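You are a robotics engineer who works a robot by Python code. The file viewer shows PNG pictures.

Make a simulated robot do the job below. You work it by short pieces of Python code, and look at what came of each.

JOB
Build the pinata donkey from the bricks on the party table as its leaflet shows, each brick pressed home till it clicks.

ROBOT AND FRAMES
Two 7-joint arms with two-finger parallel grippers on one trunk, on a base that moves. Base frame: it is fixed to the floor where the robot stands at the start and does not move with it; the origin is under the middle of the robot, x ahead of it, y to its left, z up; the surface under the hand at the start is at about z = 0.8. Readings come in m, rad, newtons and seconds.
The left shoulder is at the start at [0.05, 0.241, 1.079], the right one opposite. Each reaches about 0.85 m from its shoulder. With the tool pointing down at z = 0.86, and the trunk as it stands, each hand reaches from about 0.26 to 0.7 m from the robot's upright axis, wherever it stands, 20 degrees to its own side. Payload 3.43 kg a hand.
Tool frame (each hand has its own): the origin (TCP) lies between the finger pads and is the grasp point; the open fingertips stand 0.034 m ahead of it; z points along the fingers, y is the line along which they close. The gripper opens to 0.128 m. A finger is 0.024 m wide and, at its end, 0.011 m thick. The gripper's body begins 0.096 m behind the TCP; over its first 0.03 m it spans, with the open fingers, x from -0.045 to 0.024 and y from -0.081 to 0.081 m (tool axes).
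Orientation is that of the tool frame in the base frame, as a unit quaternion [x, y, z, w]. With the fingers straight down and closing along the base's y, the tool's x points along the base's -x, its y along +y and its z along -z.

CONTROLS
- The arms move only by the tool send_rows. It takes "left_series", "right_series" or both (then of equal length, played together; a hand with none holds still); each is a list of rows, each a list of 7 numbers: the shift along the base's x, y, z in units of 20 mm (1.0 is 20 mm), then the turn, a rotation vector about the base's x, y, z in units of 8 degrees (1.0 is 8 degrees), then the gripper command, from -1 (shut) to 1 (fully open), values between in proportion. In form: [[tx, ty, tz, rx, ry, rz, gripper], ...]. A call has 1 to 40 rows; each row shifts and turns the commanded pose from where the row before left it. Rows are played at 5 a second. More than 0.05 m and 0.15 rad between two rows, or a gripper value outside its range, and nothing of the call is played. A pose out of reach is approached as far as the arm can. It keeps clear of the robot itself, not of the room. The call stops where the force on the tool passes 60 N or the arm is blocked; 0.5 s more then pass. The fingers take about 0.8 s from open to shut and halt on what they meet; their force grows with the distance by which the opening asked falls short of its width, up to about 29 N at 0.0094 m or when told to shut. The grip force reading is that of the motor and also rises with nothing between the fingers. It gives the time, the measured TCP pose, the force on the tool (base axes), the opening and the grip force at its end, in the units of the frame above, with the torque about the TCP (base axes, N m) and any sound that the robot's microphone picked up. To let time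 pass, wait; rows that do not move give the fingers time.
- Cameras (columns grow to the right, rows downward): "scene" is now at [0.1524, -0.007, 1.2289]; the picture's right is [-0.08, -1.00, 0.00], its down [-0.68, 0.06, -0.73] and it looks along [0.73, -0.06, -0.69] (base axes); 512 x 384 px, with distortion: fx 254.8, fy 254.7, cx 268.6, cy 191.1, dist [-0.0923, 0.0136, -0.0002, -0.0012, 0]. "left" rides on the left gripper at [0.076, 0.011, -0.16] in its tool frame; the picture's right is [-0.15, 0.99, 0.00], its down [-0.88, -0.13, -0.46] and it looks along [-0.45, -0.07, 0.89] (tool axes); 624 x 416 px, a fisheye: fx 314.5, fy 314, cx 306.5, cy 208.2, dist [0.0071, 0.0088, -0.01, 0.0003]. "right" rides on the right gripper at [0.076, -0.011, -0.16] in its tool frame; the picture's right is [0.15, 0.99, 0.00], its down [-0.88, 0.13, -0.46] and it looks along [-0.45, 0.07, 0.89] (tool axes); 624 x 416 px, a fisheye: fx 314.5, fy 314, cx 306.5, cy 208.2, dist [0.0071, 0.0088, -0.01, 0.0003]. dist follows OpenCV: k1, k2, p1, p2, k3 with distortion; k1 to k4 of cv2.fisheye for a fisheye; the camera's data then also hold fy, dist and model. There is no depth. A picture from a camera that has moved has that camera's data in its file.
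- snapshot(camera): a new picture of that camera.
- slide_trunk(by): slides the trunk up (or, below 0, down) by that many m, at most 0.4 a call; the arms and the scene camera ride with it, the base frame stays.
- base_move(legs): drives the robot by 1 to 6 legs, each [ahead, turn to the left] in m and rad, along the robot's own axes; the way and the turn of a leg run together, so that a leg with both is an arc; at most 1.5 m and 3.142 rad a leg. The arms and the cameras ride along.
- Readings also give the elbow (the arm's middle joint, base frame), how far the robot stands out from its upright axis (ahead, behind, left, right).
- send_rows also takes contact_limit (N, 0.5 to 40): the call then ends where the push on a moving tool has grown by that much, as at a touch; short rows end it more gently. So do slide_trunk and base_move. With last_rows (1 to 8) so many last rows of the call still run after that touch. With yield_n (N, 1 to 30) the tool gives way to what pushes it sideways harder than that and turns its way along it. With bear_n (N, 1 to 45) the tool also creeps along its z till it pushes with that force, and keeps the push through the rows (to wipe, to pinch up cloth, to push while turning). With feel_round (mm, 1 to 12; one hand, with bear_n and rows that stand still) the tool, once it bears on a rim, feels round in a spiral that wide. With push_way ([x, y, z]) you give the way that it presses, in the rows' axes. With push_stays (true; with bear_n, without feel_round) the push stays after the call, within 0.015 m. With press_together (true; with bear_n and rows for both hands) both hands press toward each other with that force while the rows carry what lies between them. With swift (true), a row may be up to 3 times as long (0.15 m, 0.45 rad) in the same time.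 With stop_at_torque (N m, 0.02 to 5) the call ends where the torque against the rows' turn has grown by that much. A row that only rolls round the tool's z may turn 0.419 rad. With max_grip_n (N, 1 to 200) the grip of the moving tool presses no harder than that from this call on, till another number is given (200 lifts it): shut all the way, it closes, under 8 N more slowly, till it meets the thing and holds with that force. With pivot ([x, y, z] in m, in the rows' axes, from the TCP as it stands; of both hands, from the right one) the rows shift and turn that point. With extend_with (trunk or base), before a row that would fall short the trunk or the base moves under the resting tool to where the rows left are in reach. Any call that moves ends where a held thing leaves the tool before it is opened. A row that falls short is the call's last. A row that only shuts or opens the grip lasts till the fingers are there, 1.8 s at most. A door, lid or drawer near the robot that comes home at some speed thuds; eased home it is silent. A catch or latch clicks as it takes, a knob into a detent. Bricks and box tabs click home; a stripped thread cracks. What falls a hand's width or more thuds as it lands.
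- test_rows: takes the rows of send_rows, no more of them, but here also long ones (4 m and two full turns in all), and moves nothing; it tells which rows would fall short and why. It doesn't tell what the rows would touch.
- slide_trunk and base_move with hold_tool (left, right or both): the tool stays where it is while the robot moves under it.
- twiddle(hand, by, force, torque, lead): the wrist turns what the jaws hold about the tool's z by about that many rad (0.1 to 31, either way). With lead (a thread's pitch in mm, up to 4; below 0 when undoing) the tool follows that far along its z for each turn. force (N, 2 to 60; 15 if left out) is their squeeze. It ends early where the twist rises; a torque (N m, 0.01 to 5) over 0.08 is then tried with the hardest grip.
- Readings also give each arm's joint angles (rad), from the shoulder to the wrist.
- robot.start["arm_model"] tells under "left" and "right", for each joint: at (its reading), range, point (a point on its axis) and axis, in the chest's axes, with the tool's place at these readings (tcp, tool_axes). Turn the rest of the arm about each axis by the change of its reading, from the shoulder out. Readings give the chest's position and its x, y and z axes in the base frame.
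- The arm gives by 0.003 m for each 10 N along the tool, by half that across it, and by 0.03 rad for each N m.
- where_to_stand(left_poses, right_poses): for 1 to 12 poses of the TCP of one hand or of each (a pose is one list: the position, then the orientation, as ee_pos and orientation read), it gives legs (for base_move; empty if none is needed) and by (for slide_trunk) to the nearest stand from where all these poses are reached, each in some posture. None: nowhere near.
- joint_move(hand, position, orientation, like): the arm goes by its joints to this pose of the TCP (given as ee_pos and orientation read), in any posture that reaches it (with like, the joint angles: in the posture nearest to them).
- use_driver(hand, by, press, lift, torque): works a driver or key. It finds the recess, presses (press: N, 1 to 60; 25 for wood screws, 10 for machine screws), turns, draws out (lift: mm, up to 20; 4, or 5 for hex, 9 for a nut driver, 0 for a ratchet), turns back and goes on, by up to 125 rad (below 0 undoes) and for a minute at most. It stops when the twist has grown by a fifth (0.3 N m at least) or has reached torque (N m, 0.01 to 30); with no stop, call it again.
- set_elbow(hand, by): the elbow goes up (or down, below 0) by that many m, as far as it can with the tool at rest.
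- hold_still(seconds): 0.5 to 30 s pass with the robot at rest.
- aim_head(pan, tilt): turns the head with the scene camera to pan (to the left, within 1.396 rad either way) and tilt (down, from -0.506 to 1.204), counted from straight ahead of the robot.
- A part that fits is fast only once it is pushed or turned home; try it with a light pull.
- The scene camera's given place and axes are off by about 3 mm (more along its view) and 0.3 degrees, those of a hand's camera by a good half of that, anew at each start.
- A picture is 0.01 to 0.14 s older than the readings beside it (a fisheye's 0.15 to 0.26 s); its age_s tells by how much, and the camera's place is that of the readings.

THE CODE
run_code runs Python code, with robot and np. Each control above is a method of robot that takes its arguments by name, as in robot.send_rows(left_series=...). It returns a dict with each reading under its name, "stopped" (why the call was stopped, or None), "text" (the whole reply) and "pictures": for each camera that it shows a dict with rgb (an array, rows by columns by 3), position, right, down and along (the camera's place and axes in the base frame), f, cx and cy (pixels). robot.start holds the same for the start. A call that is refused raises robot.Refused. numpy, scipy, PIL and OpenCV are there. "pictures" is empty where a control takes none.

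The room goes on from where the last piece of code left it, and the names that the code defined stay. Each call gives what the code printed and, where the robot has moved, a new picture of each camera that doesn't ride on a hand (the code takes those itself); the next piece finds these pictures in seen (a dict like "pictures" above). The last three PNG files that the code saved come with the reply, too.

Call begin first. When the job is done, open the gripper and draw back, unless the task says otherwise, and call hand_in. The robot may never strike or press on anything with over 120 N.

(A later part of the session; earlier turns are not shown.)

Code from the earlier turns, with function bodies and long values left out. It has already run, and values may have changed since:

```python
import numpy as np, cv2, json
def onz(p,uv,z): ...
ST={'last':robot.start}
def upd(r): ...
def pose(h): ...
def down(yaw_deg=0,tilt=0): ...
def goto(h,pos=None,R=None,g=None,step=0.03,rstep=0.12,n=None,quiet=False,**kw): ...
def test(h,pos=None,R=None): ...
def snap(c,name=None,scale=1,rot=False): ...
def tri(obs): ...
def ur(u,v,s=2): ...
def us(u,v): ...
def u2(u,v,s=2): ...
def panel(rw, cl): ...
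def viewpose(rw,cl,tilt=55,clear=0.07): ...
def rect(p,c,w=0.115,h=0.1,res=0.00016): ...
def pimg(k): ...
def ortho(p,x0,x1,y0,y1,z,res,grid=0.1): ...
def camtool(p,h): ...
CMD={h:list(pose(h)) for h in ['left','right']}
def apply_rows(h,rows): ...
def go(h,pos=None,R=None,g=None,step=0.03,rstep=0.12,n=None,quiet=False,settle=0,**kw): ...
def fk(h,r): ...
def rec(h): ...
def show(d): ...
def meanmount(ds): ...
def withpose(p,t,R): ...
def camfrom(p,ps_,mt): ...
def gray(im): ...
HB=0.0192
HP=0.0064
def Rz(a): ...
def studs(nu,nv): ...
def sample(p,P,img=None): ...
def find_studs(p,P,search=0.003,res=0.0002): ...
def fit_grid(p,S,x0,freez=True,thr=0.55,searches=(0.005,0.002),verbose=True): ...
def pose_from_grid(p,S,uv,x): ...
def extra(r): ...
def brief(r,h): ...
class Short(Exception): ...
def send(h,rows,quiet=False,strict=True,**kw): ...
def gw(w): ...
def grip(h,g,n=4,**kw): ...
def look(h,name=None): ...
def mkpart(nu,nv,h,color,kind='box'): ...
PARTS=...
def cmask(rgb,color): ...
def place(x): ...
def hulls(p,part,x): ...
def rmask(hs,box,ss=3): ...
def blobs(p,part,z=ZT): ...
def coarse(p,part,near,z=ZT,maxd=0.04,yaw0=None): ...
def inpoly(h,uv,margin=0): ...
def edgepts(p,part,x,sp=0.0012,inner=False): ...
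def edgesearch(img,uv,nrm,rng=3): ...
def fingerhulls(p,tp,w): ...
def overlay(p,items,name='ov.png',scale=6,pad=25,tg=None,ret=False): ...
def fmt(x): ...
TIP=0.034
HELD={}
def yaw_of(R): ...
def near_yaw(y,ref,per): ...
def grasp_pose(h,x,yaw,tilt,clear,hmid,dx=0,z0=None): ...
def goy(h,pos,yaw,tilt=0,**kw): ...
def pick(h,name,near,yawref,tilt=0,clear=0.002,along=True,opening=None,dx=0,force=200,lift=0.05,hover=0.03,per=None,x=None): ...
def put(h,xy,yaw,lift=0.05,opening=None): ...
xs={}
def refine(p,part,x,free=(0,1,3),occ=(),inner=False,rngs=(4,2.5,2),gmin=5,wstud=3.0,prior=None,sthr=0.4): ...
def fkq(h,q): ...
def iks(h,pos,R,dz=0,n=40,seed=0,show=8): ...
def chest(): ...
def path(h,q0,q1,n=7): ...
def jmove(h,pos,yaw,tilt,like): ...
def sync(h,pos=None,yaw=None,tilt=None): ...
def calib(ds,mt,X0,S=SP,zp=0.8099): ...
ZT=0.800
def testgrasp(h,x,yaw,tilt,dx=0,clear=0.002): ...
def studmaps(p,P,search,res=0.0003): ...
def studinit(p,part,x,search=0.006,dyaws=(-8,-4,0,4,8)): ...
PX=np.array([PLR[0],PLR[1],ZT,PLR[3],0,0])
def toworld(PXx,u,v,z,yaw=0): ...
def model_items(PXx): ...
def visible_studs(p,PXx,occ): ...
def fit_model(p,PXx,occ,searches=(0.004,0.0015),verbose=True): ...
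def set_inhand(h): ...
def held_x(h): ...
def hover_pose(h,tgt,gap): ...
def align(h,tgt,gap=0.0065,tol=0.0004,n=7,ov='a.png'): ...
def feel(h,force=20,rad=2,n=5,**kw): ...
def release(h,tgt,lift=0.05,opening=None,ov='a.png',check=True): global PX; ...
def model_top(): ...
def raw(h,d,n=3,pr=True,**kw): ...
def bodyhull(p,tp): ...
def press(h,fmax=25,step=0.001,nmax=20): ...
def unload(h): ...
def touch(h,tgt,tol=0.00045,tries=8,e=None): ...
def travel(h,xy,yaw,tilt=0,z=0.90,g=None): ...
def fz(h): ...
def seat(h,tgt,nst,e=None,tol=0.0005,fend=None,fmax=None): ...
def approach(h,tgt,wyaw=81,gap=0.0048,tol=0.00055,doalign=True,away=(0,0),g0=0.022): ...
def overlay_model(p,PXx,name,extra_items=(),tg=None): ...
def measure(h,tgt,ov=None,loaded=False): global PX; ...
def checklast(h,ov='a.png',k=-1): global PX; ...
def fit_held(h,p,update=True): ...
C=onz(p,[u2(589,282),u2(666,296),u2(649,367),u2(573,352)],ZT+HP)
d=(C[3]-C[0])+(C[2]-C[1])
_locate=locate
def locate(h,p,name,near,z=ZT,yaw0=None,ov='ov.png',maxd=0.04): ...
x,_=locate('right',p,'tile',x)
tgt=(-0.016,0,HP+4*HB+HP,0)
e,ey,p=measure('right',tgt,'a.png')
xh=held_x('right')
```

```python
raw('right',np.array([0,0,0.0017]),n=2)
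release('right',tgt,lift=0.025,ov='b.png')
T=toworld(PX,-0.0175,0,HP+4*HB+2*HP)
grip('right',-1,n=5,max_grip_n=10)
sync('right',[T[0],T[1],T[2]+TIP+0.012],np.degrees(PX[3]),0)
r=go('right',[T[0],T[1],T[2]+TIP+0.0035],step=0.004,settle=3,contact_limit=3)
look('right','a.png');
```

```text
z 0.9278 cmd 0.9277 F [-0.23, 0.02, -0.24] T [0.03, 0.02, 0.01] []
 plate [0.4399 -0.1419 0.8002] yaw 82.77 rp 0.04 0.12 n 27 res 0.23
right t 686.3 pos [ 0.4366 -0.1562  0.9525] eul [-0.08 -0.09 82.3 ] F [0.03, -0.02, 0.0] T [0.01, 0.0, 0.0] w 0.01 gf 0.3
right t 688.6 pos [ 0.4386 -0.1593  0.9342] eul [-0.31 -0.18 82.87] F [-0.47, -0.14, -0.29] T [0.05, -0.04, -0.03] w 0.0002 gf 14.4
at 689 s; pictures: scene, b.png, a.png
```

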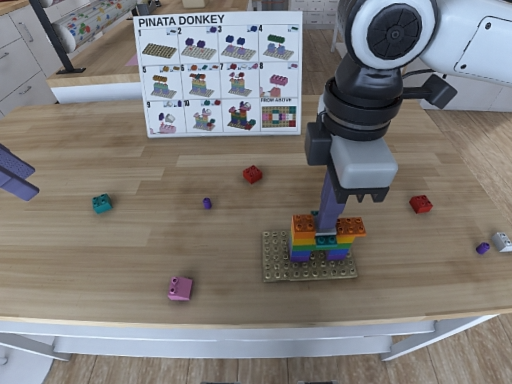

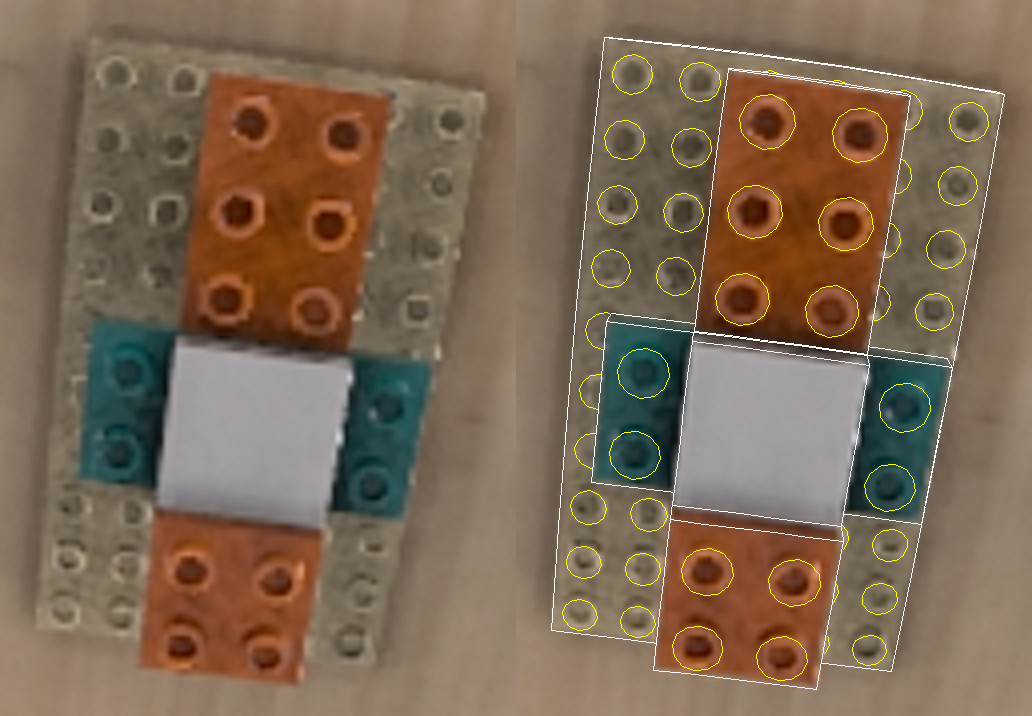

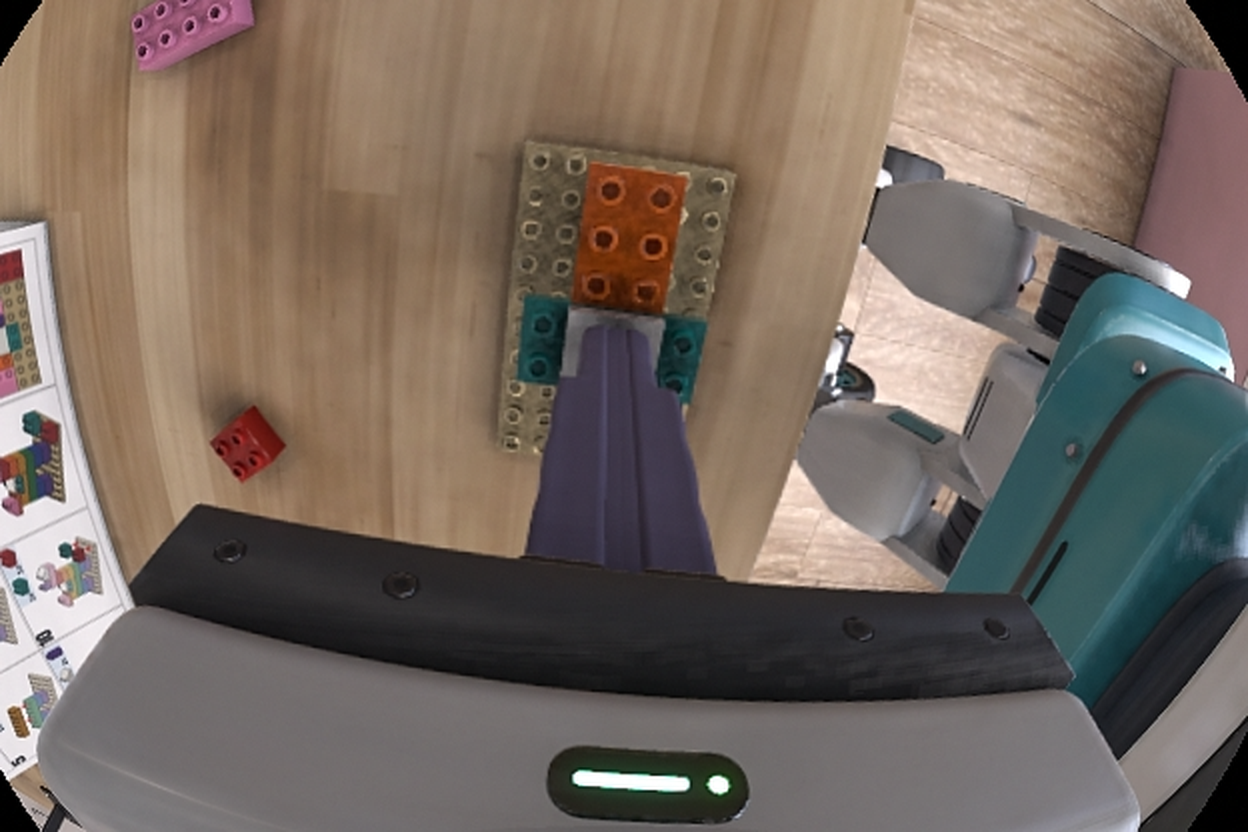

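```python
ok=press('right',fmax=18)
for k in range(5):
    if not ok or fz('right')>13: break
    raw('right',np.array([0,0,-0.001]),n=2)
print(ok, 'seated tcp z', T[2]+TIP)
unload('right'); go('right',CMD['right'][0]+[0,0,0.04],step=0.01,quiet=True); grip('right',gw(0.1),max_grip_n=200,quiet=True)
checklast('right','a.png');
```

```text
z 0.9322 cmd 0.9327 F [0.21, 0.5, -0.39] T [0.01, -0.02, 0.0] []
  z 0.9323 cmd 0.9317 F [-0.12, 0.02, 0.18] T [0.01, 0.0, -0.01] []
  z 0.9323 cmd 0.9307 F [-0.24, -0.18, 2.59] T [0.02, 0.02, -0.01] []
  z 0.9323 cmd 0.9297 F [-0.24, -0.54, 4.5] T [0.02, 0.03, -0.01] []
  z 0.9322 cmd 0.9287 F [-0.14, -0.58, 6.93] T [-0.01, 0.01, 0.03] []
  z 0.9322 cmd 0.9277 F [-0.83, -1.25, 9.38] T [0.02, 0.01, -0.02] []
  z 0.9316 cmd 0.9267 F [-1.01, -1.43, 9.63] T [-0.06, 0.0, -0.02] []
  z 0.9311 cmd 0.9257 F [-0.67, -0.46, 10.58] T [-0.03, 0.03, 0.02] []
  z 0.9302 cmd 0.9247 F [-0.83, -1.14, 11.35] T [-0.05, 0.03, -0.01] ['heard: click']
  z 0.9302 cmd 0.9237 F [-0.79, -1.52, 13.56] T [-0.06, 0.05, 0.02] []
True seated tcp z 0.9302468064038841
  z 0.9304 cmd 0.9284 F [1.0, 0.7, 4.73] T [-0.02, 0.03, 0.01] []
 plate [0.4405 -0.1427 0.8010] yaw 82.73 rp 0.03 0.12 n 30 res 0.26
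at 700 s; pictures: scene, a.png
```

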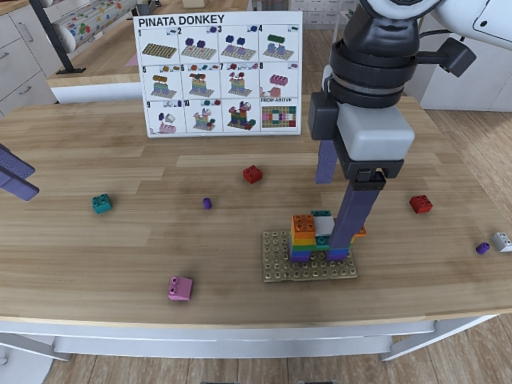

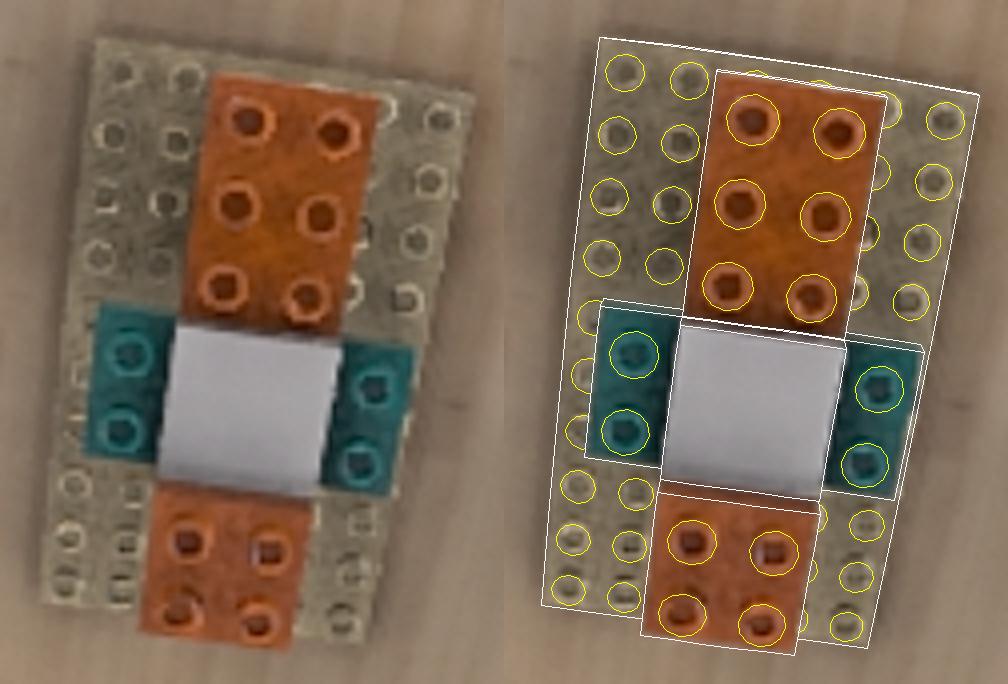

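```python
travel('right',[0.41,0.078],81,z=0.89,g=gw(0.08))
x,_=locate('right',look('right'),'pslope',[0.41,0.078],yaw0=np.radians(-99))
pick('right','pslope',x,81,x=x,clear=0.002,dx=0.003)
tgt=(-0.064,0,HP+4*HB+HP,np.pi)
e=approach('right',tgt)
```

```text
pslope iou 0.92 stud 0.81 | [0.4104 0.0800 0.8000] yaw -98.86 n 104 res 0.58 bias -0.59 studs 2 [-0.06  0.36]
pslope iou 0.91 stud 0.76 | [0.4108 0.0798 0.8000] yaw -98.75 n 104 res 0.77 bias -0.44 studs 2 [-0.02  0.12]
right t 708.0 pos [0.4105 0.0841 0.8367] eul [ 0.09 -0.07 81.4 ] F [0.05, -0.01, -0.01] T [-0.01, -0.04, -0.01] w 0.0305 gf 29.6
right t 709.5 pos [0.411  0.0824 0.8859] eul [ 0.16  0.01 81.24] F [-0.12, -0.26, 0.4] T [0.03, 0.03, 0.0] w 0.0305 gf 28.5
 held e [3.82 0.29] 0.2 s [3.61 0.09] 0.4 2 | plate z 0.8001 n 9 | ERR [  1.46   0.41 -23.04] yaw -0.36
 held e [3.68 0.4 ] 0.2 s [ 3.48 -0.04] 0.3 2 | plate z 0.8004 n 9 | ERR [-0.49 -0.02 -5.72] yaw 0.14
at 715 s; pictures: scene, ov.png, a.png
```

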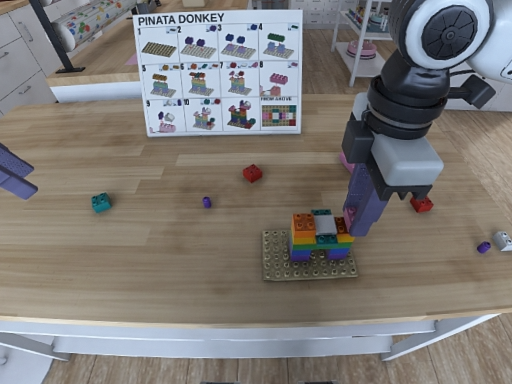

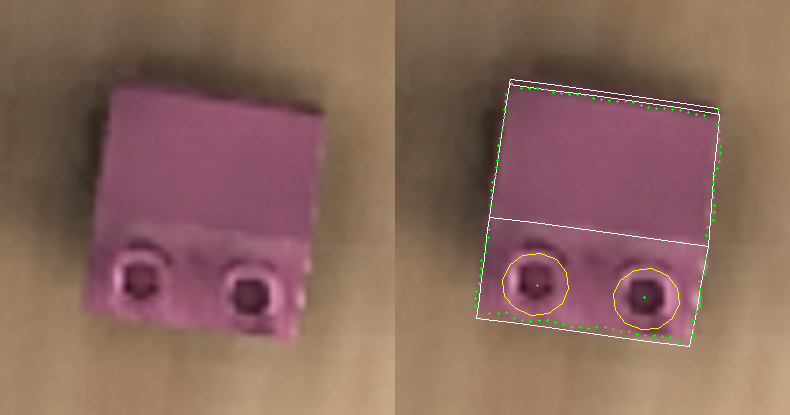

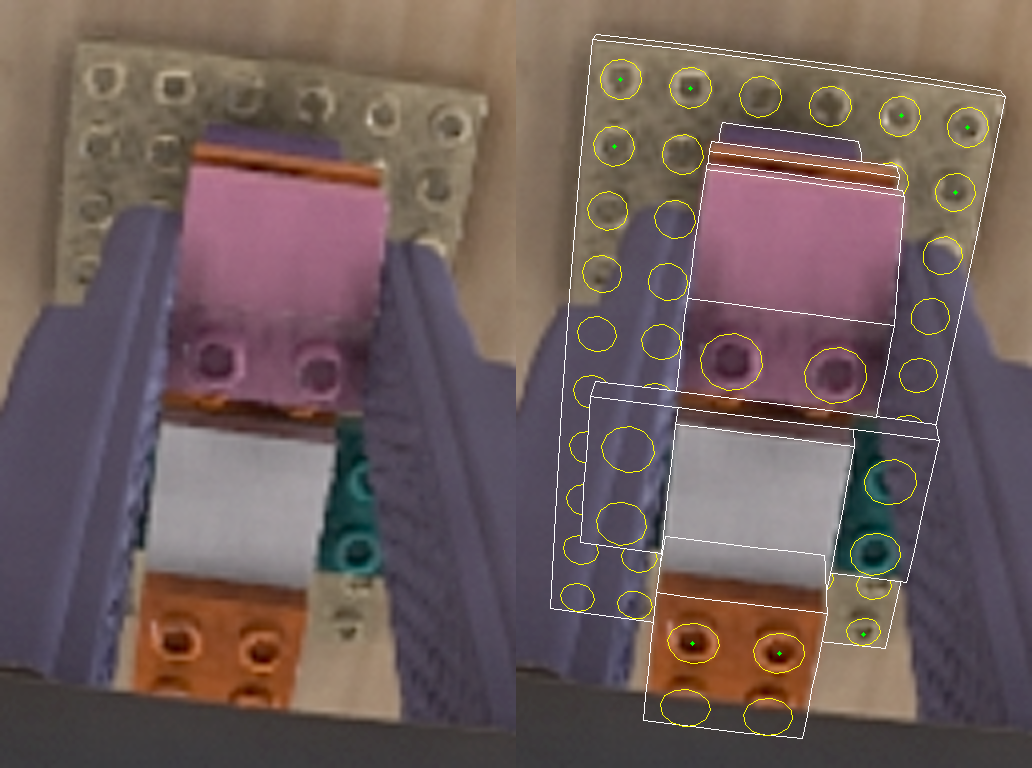

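```python
ok=seat('right',tgt,4,fend=11.5)
if ok:
    release('right',tgt,ov='b.png')
    travel('right',[0.505,-0.41],90,z=0.89,g=gw(0.08))
    pick('right','red',[0.505,-0.41],90,clear=0.003)
    tgt=(0.016,0,HP+5*HB,0)
    e=approach('right',tgt)
```

```text
held e [3.68 0.38] 0.1 s [ 3.49 -0.03] 0.3 2 | plate z 0.8004 n 9 | ERR [-0.51 -0.01 -5.72] yaw 0.15
  z 0.9305 cmd 0.9285 F [-0.38, -0.05, 2.63] T [0.0, 0.04, 0.01] []
 held e [3.66 0.18] -0.0 s [3.37 0.29] 0.0 1 | plate z 0.8012 n 11 | ERR [-0.19 -0.15 -3.62] yaw 0.33
  z 0.9303 cmd 0.9275 F [-0.68, -1.17, 4.69] T [-0.01, -0.01, 0.03] []
  z 0.9301 cmd 0.9265 F [-0.08, 0.1, 6.9] T [-0.04, 0.03, -0.01] []
  z 0.9301 cmd 0.9255 F [-1.05, -0.34, 6.93] T [-0.03, -0.01, 0.02] []
  z 0.9286 cmd 0.9245 F [-0.83, -0.36, 8.48] T [-0.02, 0.05, 0.0] []
  z 0.9282 cmd 0.9235 F [-1.18, -0.44, 9.66] T [-0.04, 0.05, 0.01] []
  z 0.9250 cmd 0.9225 F [-0.95, -0.77, 9.6] T [-0.04, 0.03, 0.0] []
  z 0.9269 cmd 0.9215 F [-1.09, -0.57, 10.19] T [-0.07, -0.01, -0.01] ['heard: click']
  z 0.9269 cmd 0.9205 F [-1.02, -1.08, 12.4] T [-0.05, 0.04, 0.03] []
 held e [4.76 0.44] 0.1 s [3.56 0.51] 0.0 1 | plate z 0.8007 n 7 | ERR [ 0.09 -0.21 -0.58] yaw 0.34
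  z 0.9270 cmd 0.9247 F [-0.53, 0.13, 2.6] T [-0.05, -0.02, 0.0] []
CLICK
 plate [0.4399 -0.1421 0.8009] yaw 82.73 rp 0.05 0.14 n 23 res 0.21
 stud offsets u,v mm [[0.3, -0.1], [0.1, -0.1]]
red iou 0.87 stud 0.74 | [0.5056 -0.4075 0.8000] yaw 0.48 n 106 res 0.17 bias -0.37 studs 4 [-0.27 -0.57]
red iou 0.87 stud 0.78 | [0.5059 -0.4085 0.8000] yaw 0.03 n 106 res 0.14 bias -0.44 studs 4 [-0.32 -0.31]
right t 736.2 pos [ 0.5049 -0.4086  0.8361] eul [ 0.  0. 90.] F [0.05, 0.06, 0.13] T [-0.01, 0.01, -0.01] w 0.0306 gf 28.7
right t 737.7 pos [ 0.5059 -0.4094  0.8867] eul [ 0.  0. 90.] F [-0.34, 0.07, -0.04] T [0.0, -0.02, -0.01] w 0.0306 gf 28.4
 held e [-0.07 -0.16] 0.7 s [-0.29  0.33] 0.4 3 | plate z 0.8002 n 16 | ERR [ -0.29  -1.27 -22.74] yaw -0.02
 held e [-0.08 -0.32] 0.4 s [-0.14  0.2 ] -0.3 2 | plate z 0.8001 n 16 | ERR [-0.32 -0.53 -6.  ] yaw 0.15
 held e [-0.1   0.13] 0.3 s [-0.21  0.25] 0.3 2 | plate z 0.7997 n 16 | ERR [-0.17  0.57 -5.31] yaw 0.09
 held e [-0.11  0.19] 0.3 s [-0.29  0.28] 0.2 4 | plate z 0.7996 n 16 | ERR [-0.21  0.48 -5.33] yaw 0.07
at 745 s; pictures: scene, b.png, ov.png, a.png
```

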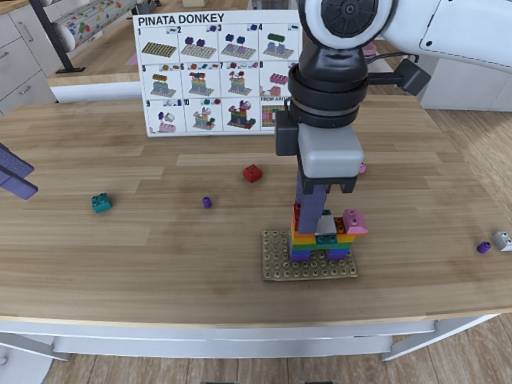

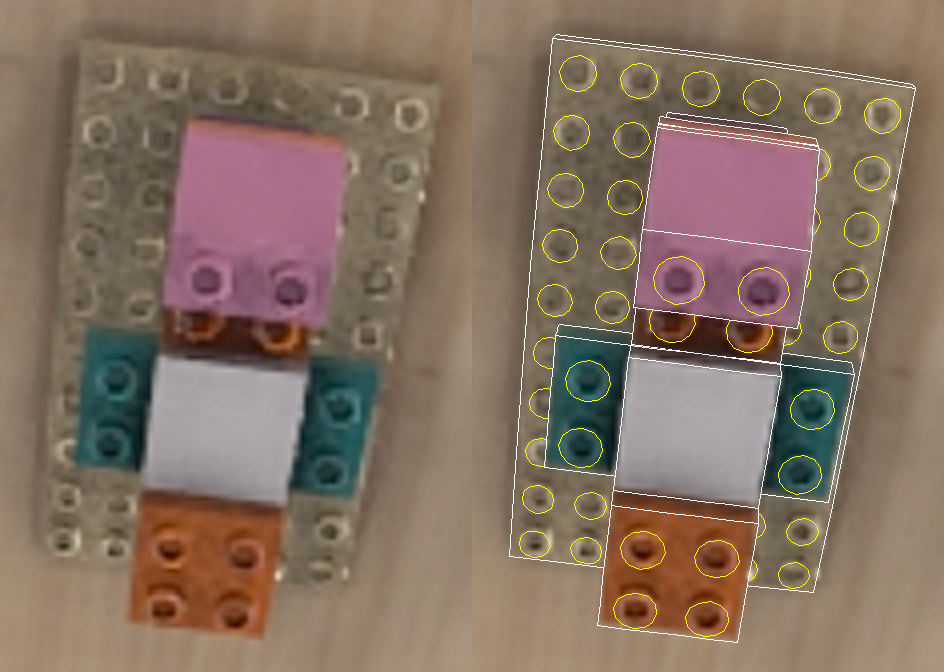

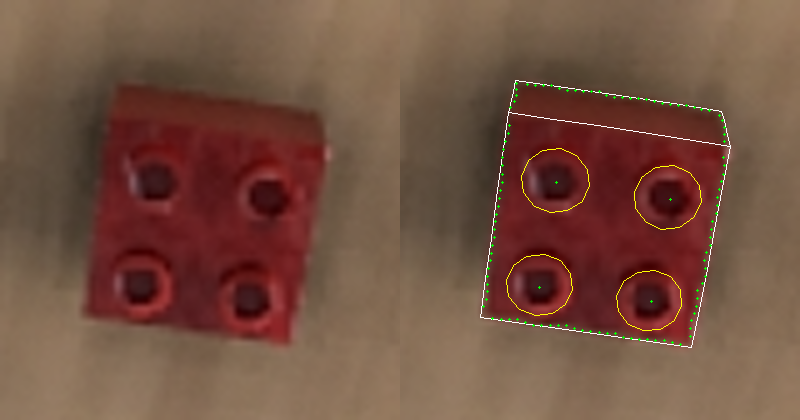

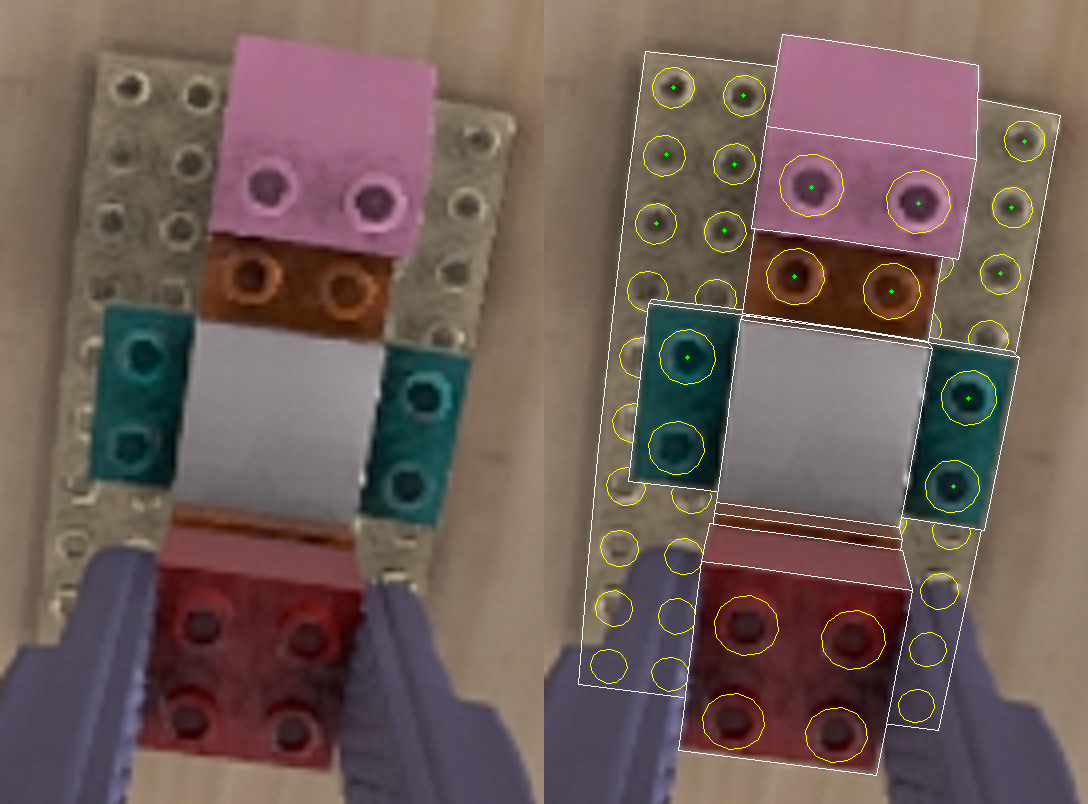

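```python
ok=seat('right',tgt,4)
if ok:
    release('right',tgt,ov='b.png')
    print(ST['last']['right_joint angles'])
    travel('right',[0.635,-0.312],10,z=0.89,g=gw(0.08))
    pick('right','p24',[0.65,-0.31],10,clear=0.003,dx=-0.0155)
    tgt=(0.032,0,HP+6*HB,0)
    e=approach('right',tgt)
    print(ST['last']['right_joint angles'])
```

```text
held e [-0.1   0.19] 0.3 s [-0.29  0.28] 0.2 4 | plate z 0.7996 n 16 | ERR [-0.22  0.48 -5.32] yaw 0.11
  z 0.9435 cmd 0.9415 F [-0.54, -0.23, 2.42] T [-0.04, 0.07, 0.02] []
 held e [-0.22  0.18] 0.3 s [-0.2   0.34] -0.1 3 | plate z 0.7999 n 14 | ERR [ 0.25  0.03 -4.25] yaw 0.08
  z 0.9435 cmd 0.9405 F [-0.08, 0.04, 4.57] T [-0.03, 0.03, 0.04] []
  z 0.9433 cmd 0.9395 F [-0.11, -0.63, 6.61] T [0.0, 0.06, 0.03] []
  z 0.9431 cmd 0.9385 F [-0.56, -1.24, 8.68] T [-0.03, 0.06, 0.01] []
  z 0.9434 cmd 0.9375 F [-0.88, -1.4, 10.48] T [-0.01, 0.0, -0.01] []
  z 0.9434 cmd 0.9365 F [-0.82, -0.65, 10.46] T [-0.05, 0.02, 0.04] []
  z 0.9403 cmd 0.9355 F [-2.38, -0.93, 9.49] T [-0.02, 0.09, 0.04] []
  z 0.9392 cmd 0.9345 F [-1.49, -1.01, 10.25] T [-0.03, 0.09, 0.03] ['heard: click']
  z 0.9392 cmd 0.9335 F [-0.87, -1.36, 13.0] T [-0.05, 0.08, 0.01] []
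  z 0.9392 cmd 0.9325 F [-3.28, -1.73, 15.88] T [-0.04, 0.17, -0.01] []
 held e [1.18 0.93] -0.3 s [-0.27  0.49] -0.1 3 | plate z 0.7997 n 15 | ERR [ 0.22  0.15 -0.14] yaw 0.27
  z 0.9390 cmd 0.9380 F [-0.86, 0.17, 2.14] T [0.0, 0.02, 0.02] []
CLICK
 plate [0.4422 -0.1428 0.8003] yaw 82.94 rp -0.02 0.17 n 21 res 0.19
 stud offsets u,v mm [[0.2, -0.2], [0.2, 0.1], [0.1, 0.2], [-0.2, 0.3]]
[1.864, 0.414, -1.412, 1.869, 1.913, -1.745, -0.091]
p24 iou 0.95 stud 0.77 | [0.6502 -0.3101 0.8000] yaw 10.70 n 157 res 0.18 bias -0.29 studs 8 [-0.19 -0.24]
p24 iou 0.95 stud 0.81 | [0.6489 -0.3098 0.8000] yaw 10.35 n 156 res 0.20 bias -0.37 studs 8 [-0.2 -0.2]
right t 766.9 pos [ 0.6327 -0.3116  0.8367] eul [-0.02 -0.23 10.21] F [-0.06, -0.12, -0.28] T [0.0, 0.02, 0.01] w 0.031 gf 28.7
right t 768.4 pos [ 0.6345 -0.3109  0.8862] eul [-0.12 -0.1  10.33] F [0.08, -0.26, 0.12] T [-0.01, 0.01, 0.01] w 0.031 gf 28.3
 held e [-17.01  -0.15] -0.4 s [-17.44   0.43] 0.0 6 | plate z 0.7998 n 17 | ERR [ -1.97   0.52 -22.42] yaw 0.25
 held e [-16.97   0.06] -0.5 s [-17.51   0.42] -0.0 7 | plate z 0.8003 n 16 | ERR [-0.3  -0.08 -5.55] yaw -0.17
[1.827, 0.421, -1.443, 1.899, 1.871, -1.712, -0.096]
at 775 s; pictures: scene, b.png, ov.png, a.png
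```

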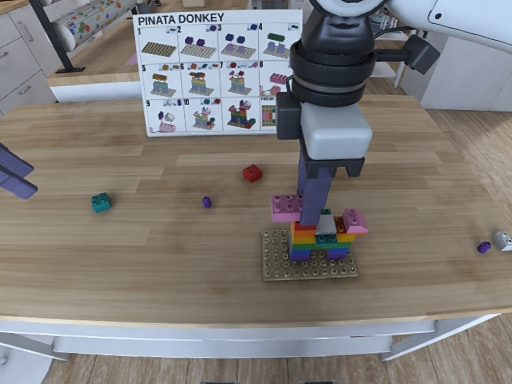

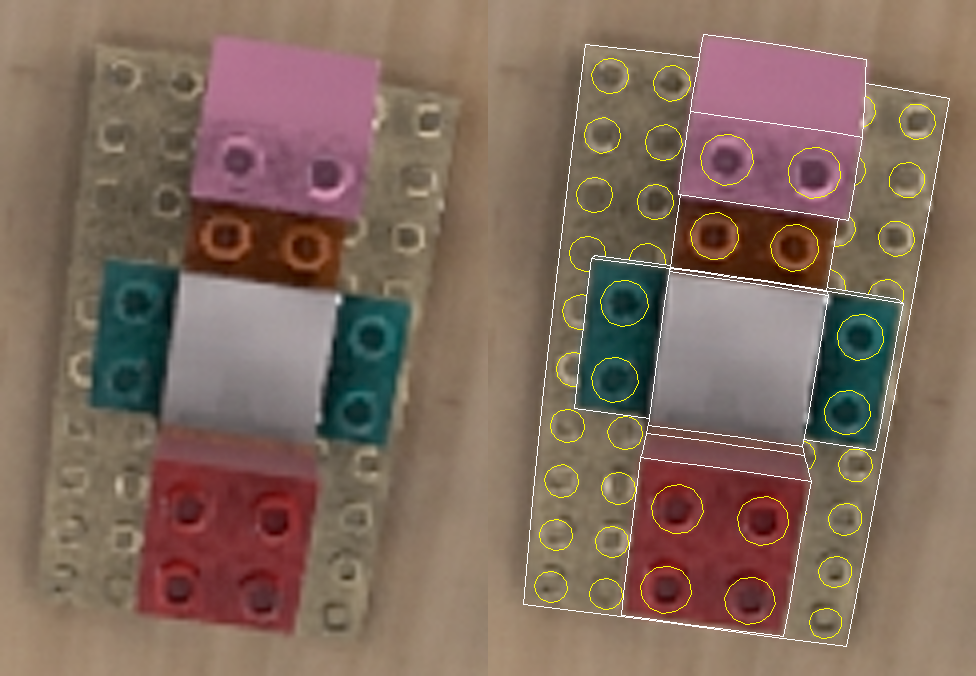

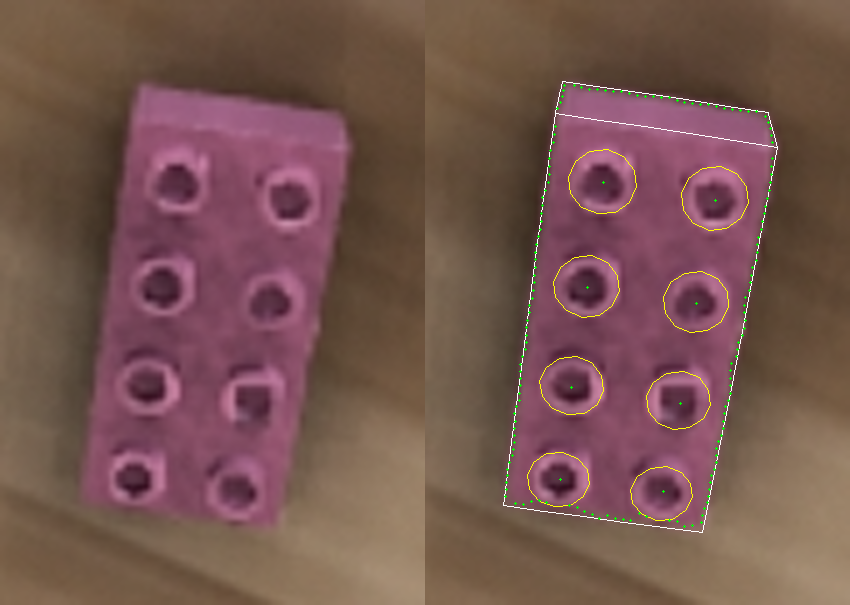

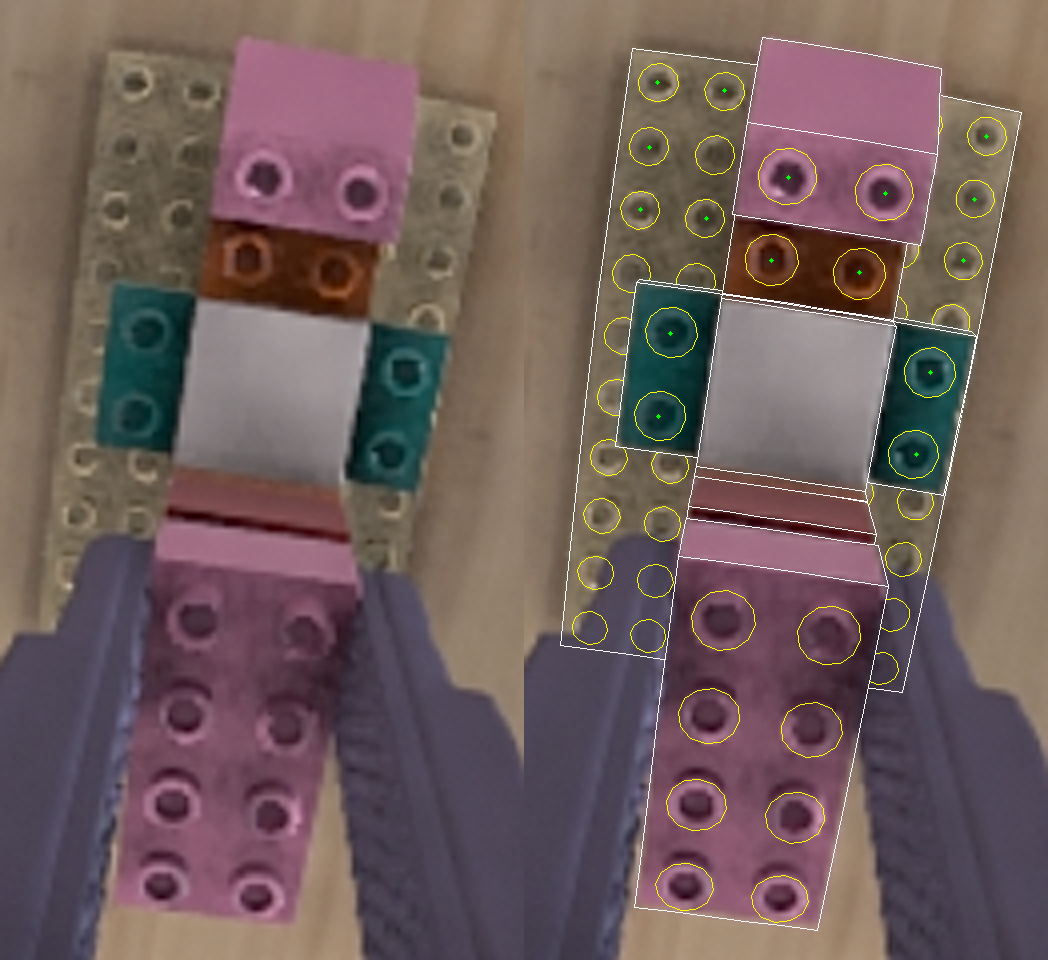

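```python
ok=seat('right',tgt,4)
if ok:
    release('right',tgt,ov='b.png')
    travel('right',[0.39,-0.49],81,z=0.89,g=gw(0.1))
    p=look('right','c.png')
    xs['round2'],_=locate('right',p,'round',[0.385,-0.475],ov=None)
    xs['wslope'],_=locate('right',p,'wslope',[0.39,-0.525],yaw0=np.radians(-99))
```

```text
held e [-16.96   0.05] -0.5 s [-17.5    0.42] -0.0 7 | plate z 0.8003 n 16 | ERR [-0.3  -0.08 -5.55] yaw -0.18
  z 0.9616 cmd 0.9614 F [-0.03, -0.13, 1.63] T [0.04, 0.0, -0.05] []
 held e [-17.1   -0.03] -0.3 s [-17.49   0.44] -0.1 6 | plate z 0.7994 n 15 | ERR [-0.07 -0.32 -3.64] yaw -0.24
  z 0.9613 cmd 0.9604 F [0.09, -0.34, 3.73] T [0.0, 0.0, -0.03] []
  z 0.9611 cmd 0.9594 F [0.45, -0.57, 7.1] T [0.0, 0.04, -0.06] []
  z 0.9611 cmd 0.9584 F [0.41, -0.47, 7.14] T [-0.03, -0.02, -0.08] []
  z 0.9610 cmd 0.9574 F [-0.24, -0.8, 9.02] T [-0.02, 0.0, -0.05] []
  z 0.9595 cmd 0.9564 F [-0.42, -0.75, 8.39] T [0.01, 0.03, -0.02] []
  z 0.9576 cmd 0.9554 F [-0.59, -0.53, 8.15] T [-0.01, 0.02, -0.03] ['heard: click']
  z 0.9576 cmd 0.9544 F [-0.72, -0.21, 9.56] T [-0.01, 0.03, -0.06] []
  z 0.9576 cmd 0.9534 F [-0.18, -1.05, 11.64] T [0.03, 0.06, -0.11] []
  z 0.9575 cmd 0.9524 F [-0.54, -1.26, 14.03] T [0.04, 0.1, -0.06] []
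 held e [-17.05  -0.01] -0.3 s [-17.43   0.38] 0.1 8 | plate z 0.7997 n 16 | ERR [-0.2  -0.11  0.66] yaw -0.08
  z 0.9576 cmd 0.9572 F [-0.27, -0.41, 4.64] T [0.09, -0.05, -0.02] []
CLICK
 plate [0.4415 -0.1431 0.8007] yaw 83.00 rp -0.05 0.15 n 19 res 0.26
 stud offsets u,v mm [[-0.0, -0.1], [0.3, -0.1], [-0.0, 0.1], [-0.1, -0.1], [-0.0, -0.0], [0.1, 0.0], [0.2, 0.2], [0.4, 0.3]]
round iou 0.42 stud 0.72 | [0.3839 -0.4751 0.8000] yaw 1.29 n 38 res 0.24 bias -0.49 studs 1 [-0.43  0.03]
wslope iou 0.94 stud 0.83 | [0.3862 -0.5327 0.8000] yaw -98.16 n 104 res 0.19 bias -0.25 studs 2 [-0.1   0.32]
at 792 s; pictures: scene, b.png, c.png, ov.png
```

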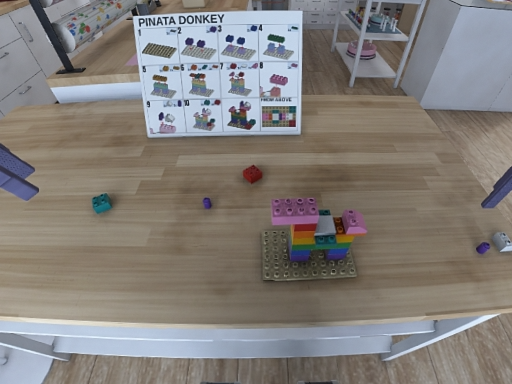

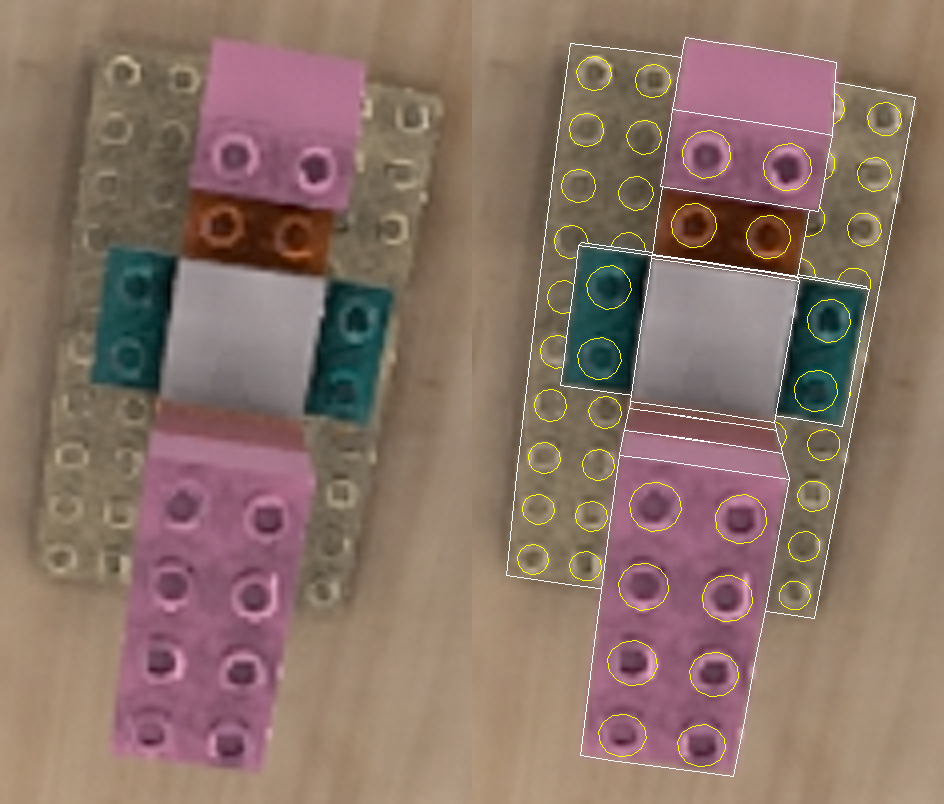

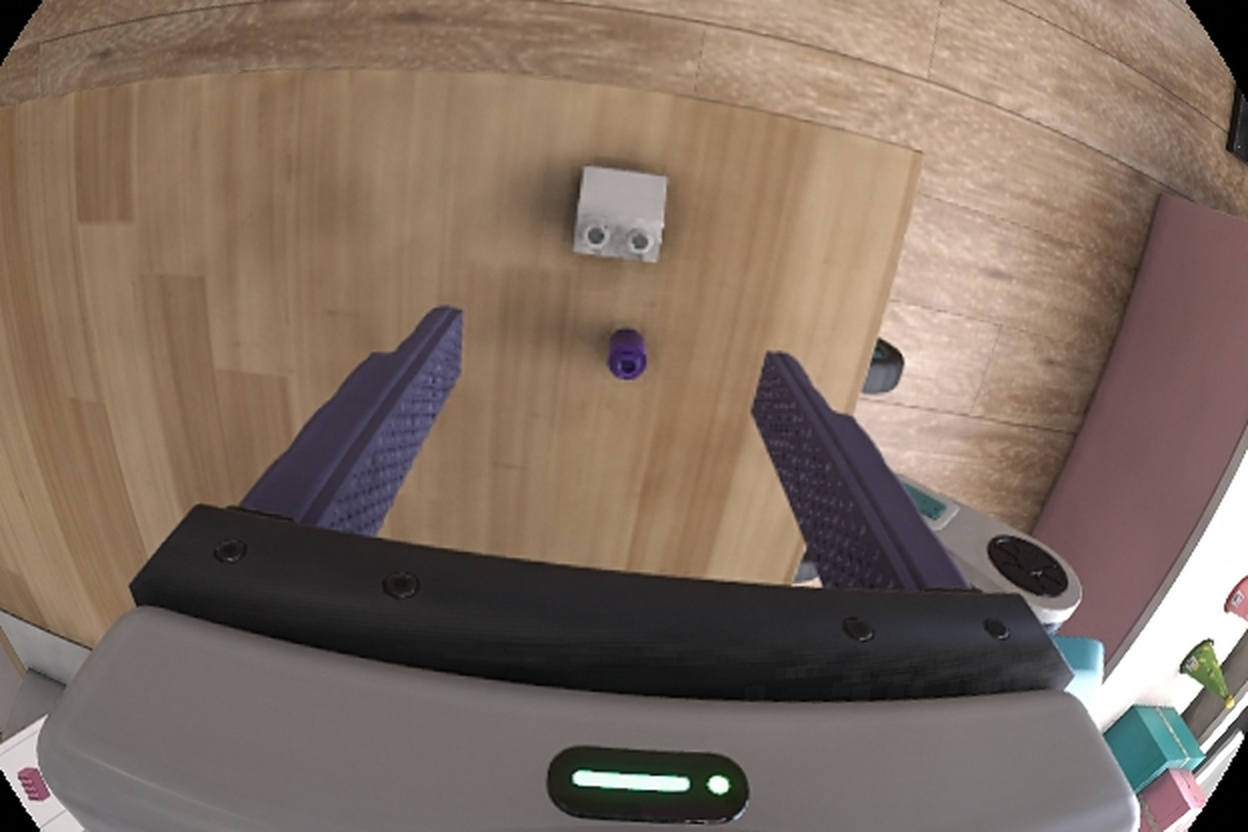

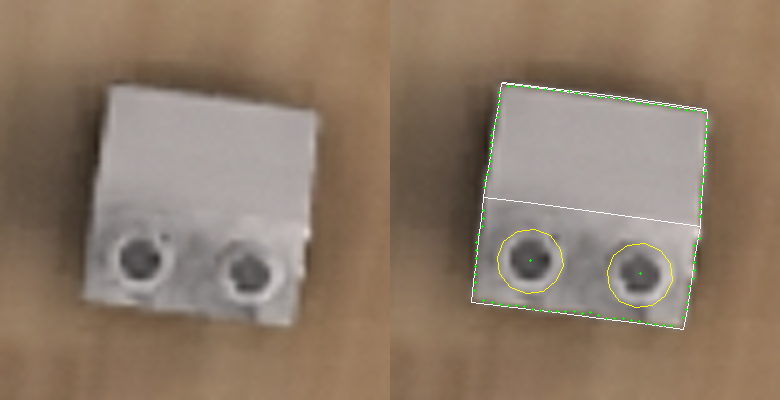

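```python
r=upd(robot.slide_trunk(by=0.06)); print(extra(r),r['chest position'])
CMD['left']=list(pose('left')); CMD['right']=list(pose('right'))
sync('right',[0.384,-0.475,0.89],81,0)
def locate(h,p,name,near,z=ZT,yaw0=None,ov='ov.png',maxd=0.04):
    part=PARTS[name]
    if name=='tile': raise RuntimeError
    x2,iou=_locate(h,p,name,near,z,yaw0,ov,maxd)
    return x2,(0.7 if iou>0.3 and name=='round' else iou)
pick('right','round',xs['round2'],81,clear=0.0055,force=20,x=xs['round2'])
tgt=(0.008,0.008,HP+7*HB,0)
approach('right',tgt,wyaw=172.8,doalign=False)
e,ey,p=measure('right',tgt,'a.png')
print(ST['last']['right_joint angles'])
```

```text
[] [0.0906, -0.0151, 1.1384]
round iou 0.34 stud 0.58 | [0.3842 -0.4743 0.8000] yaw -2.14 n 37 res 0.26 bias -0.54 studs 1 [-0.48  0.3 ]
right t 801.3 pos [ 0.3846 -0.4747  0.838 ] eul [ 0.09 -0.07 81.08] F [-0.07, -0.05, -0.03] T [-0.01, -0.03, -0.02] w 0.0144 gf 17.2
right t 802.8 pos [ 0.3842 -0.4749  0.89  ] eul [ 0.17 -0.15 81.08] F [0.2, -0.46, 0.47] T [0.02, 0.02, -0.03] w 0.0144 gf 17.3
 held e [0.1  0.48] 0.0 s None nan 0 | plate z 0.8002 n 15 | ERR [  1.41  -0.49 -22.51] yaw 0.00
 held e [0.1  0.35] 0.0 s None nan 0 | plate z 0.8007 n 17 | ERR [ 0.32  0.54 -5.53] yaw 0.00
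[1.681, 0.449, -1.412, 1.986, 1.747, -1.719, -1.613]
at 810 s; pictures: scene, ov.png, a.png
```

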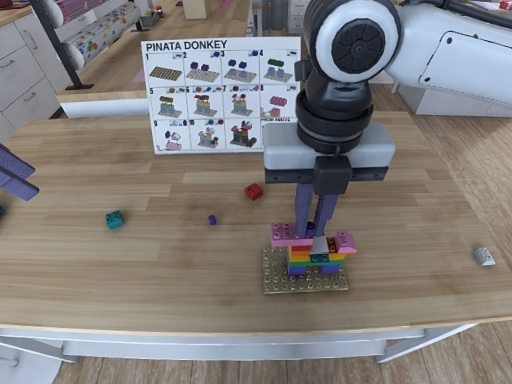

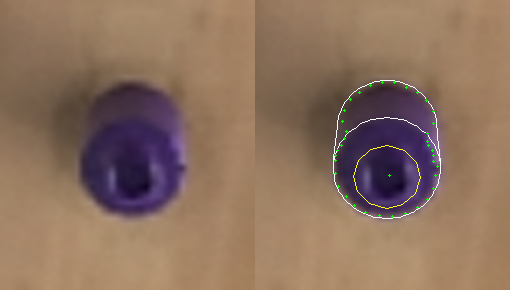

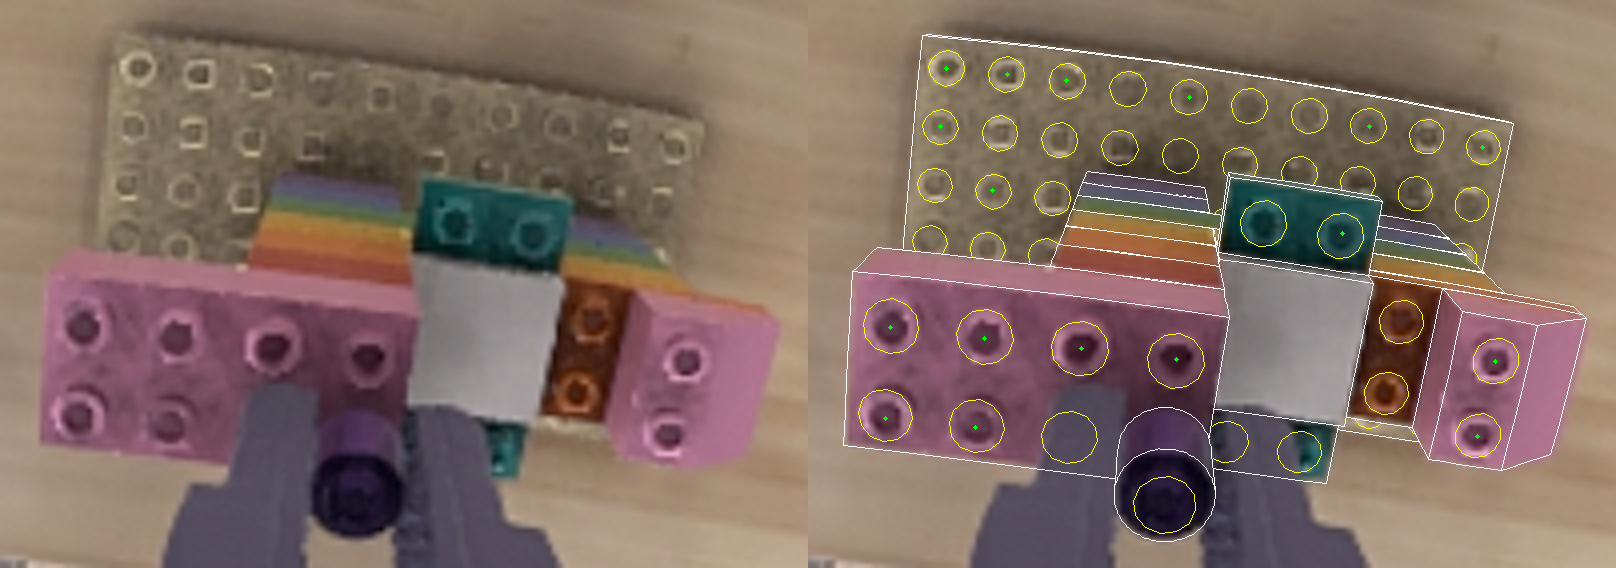

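```python
e=align('right',tgt,gap=0.0048,tol=0.0005)
ok=seat('right',tgt,1,fend=6,fmax=8,tol=0.00045)
```

```text
held e [0.13 0.29] 0.0 s None nan 0 | plate z 0.8007 n 17 | ERR [ 0.32  0.55 -5.53] yaw 0.00
 held e [0.09 0.35] 0.0 s None nan 0 | plate z 0.8006 n 19 | ERR [ 0.4   0.65 -5.61] yaw 0.00
 held e [0.13 0.34] 0.0 s None nan 0 | plate z 0.8005 n 15 | ERR [ 0.43  0.73 -5.68] yaw 0.00
 held e [0.16 0.27] 0.0 s None nan 0 | plate z 0.8001 n 16 | ERR [ 0.45 -0.17 -6.04] yaw 0.00
 held e [0.09 0.3 ] 0.0 s None nan 0 | plate z 0.8002 n 18 | ERR [-0.55 -0.16 -4.75] yaw 0.00
 held e [0.13 0.26] 0.0 s None nan 0 | plate z 0.8002 n 20 | ERR [ 0.37 -0.27 -4.77] yaw 0.00
 held e [0.14 0.23] 0.0 s None nan 0 | plate z 0.8002 n 20 | ERR [ 0.37 -0.27 -4.76] yaw 0.00
  z 0.9829 cmd 0.9830 F [0.6, 0.39, 1.32] T [0.03, -0.04, 0.01] []
 held e [0.11 0.28] 0.0 s None nan 0 | plate z 0.8003 n 21 | ERR [ 0.08  0.02 -2.32] yaw 0.00
  z 0.9828 cmd 0.9820 F [0.68, -0.3, 2.44] T [0.02, -0.02, -0.01] []
  z 0.9815 cmd 0.9810 F [0.22, 0.19, 3.88] T [-0.01, 0.01, 0.03] []
  z 0.9817 cmd 0.9800 F [0.09, 0.16, 3.98] T [-0.02, 0.03, 0.01] []
  z 0.9814 cmd 0.9790 F [0.38, -0.23, 4.06] T [0.0, -0.02, -0.01] []
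  z 0.9798 cmd 0.9780 F [0.7, -0.98, 6.24] T [-0.01, 0.01, 0.04] ['heard: click']
  z 0.9797 cmd 0.9770 F [0.11, -0.71, 7.28] T [-0.01, 0.02, 0.0] []
 held e [0.21 0.15] 0.0 s None nan 0 | plate z 0.7998 n 17 | ERR [0.11 0.36 0.4 ] yaw 0.00
  z 0.9798 cmd 0.9793 F [0.64, -0.67, 2.95] T [0.01, 0.0, -0.03] []
CLICK
at 820 s; pictures: scene, a.png
```

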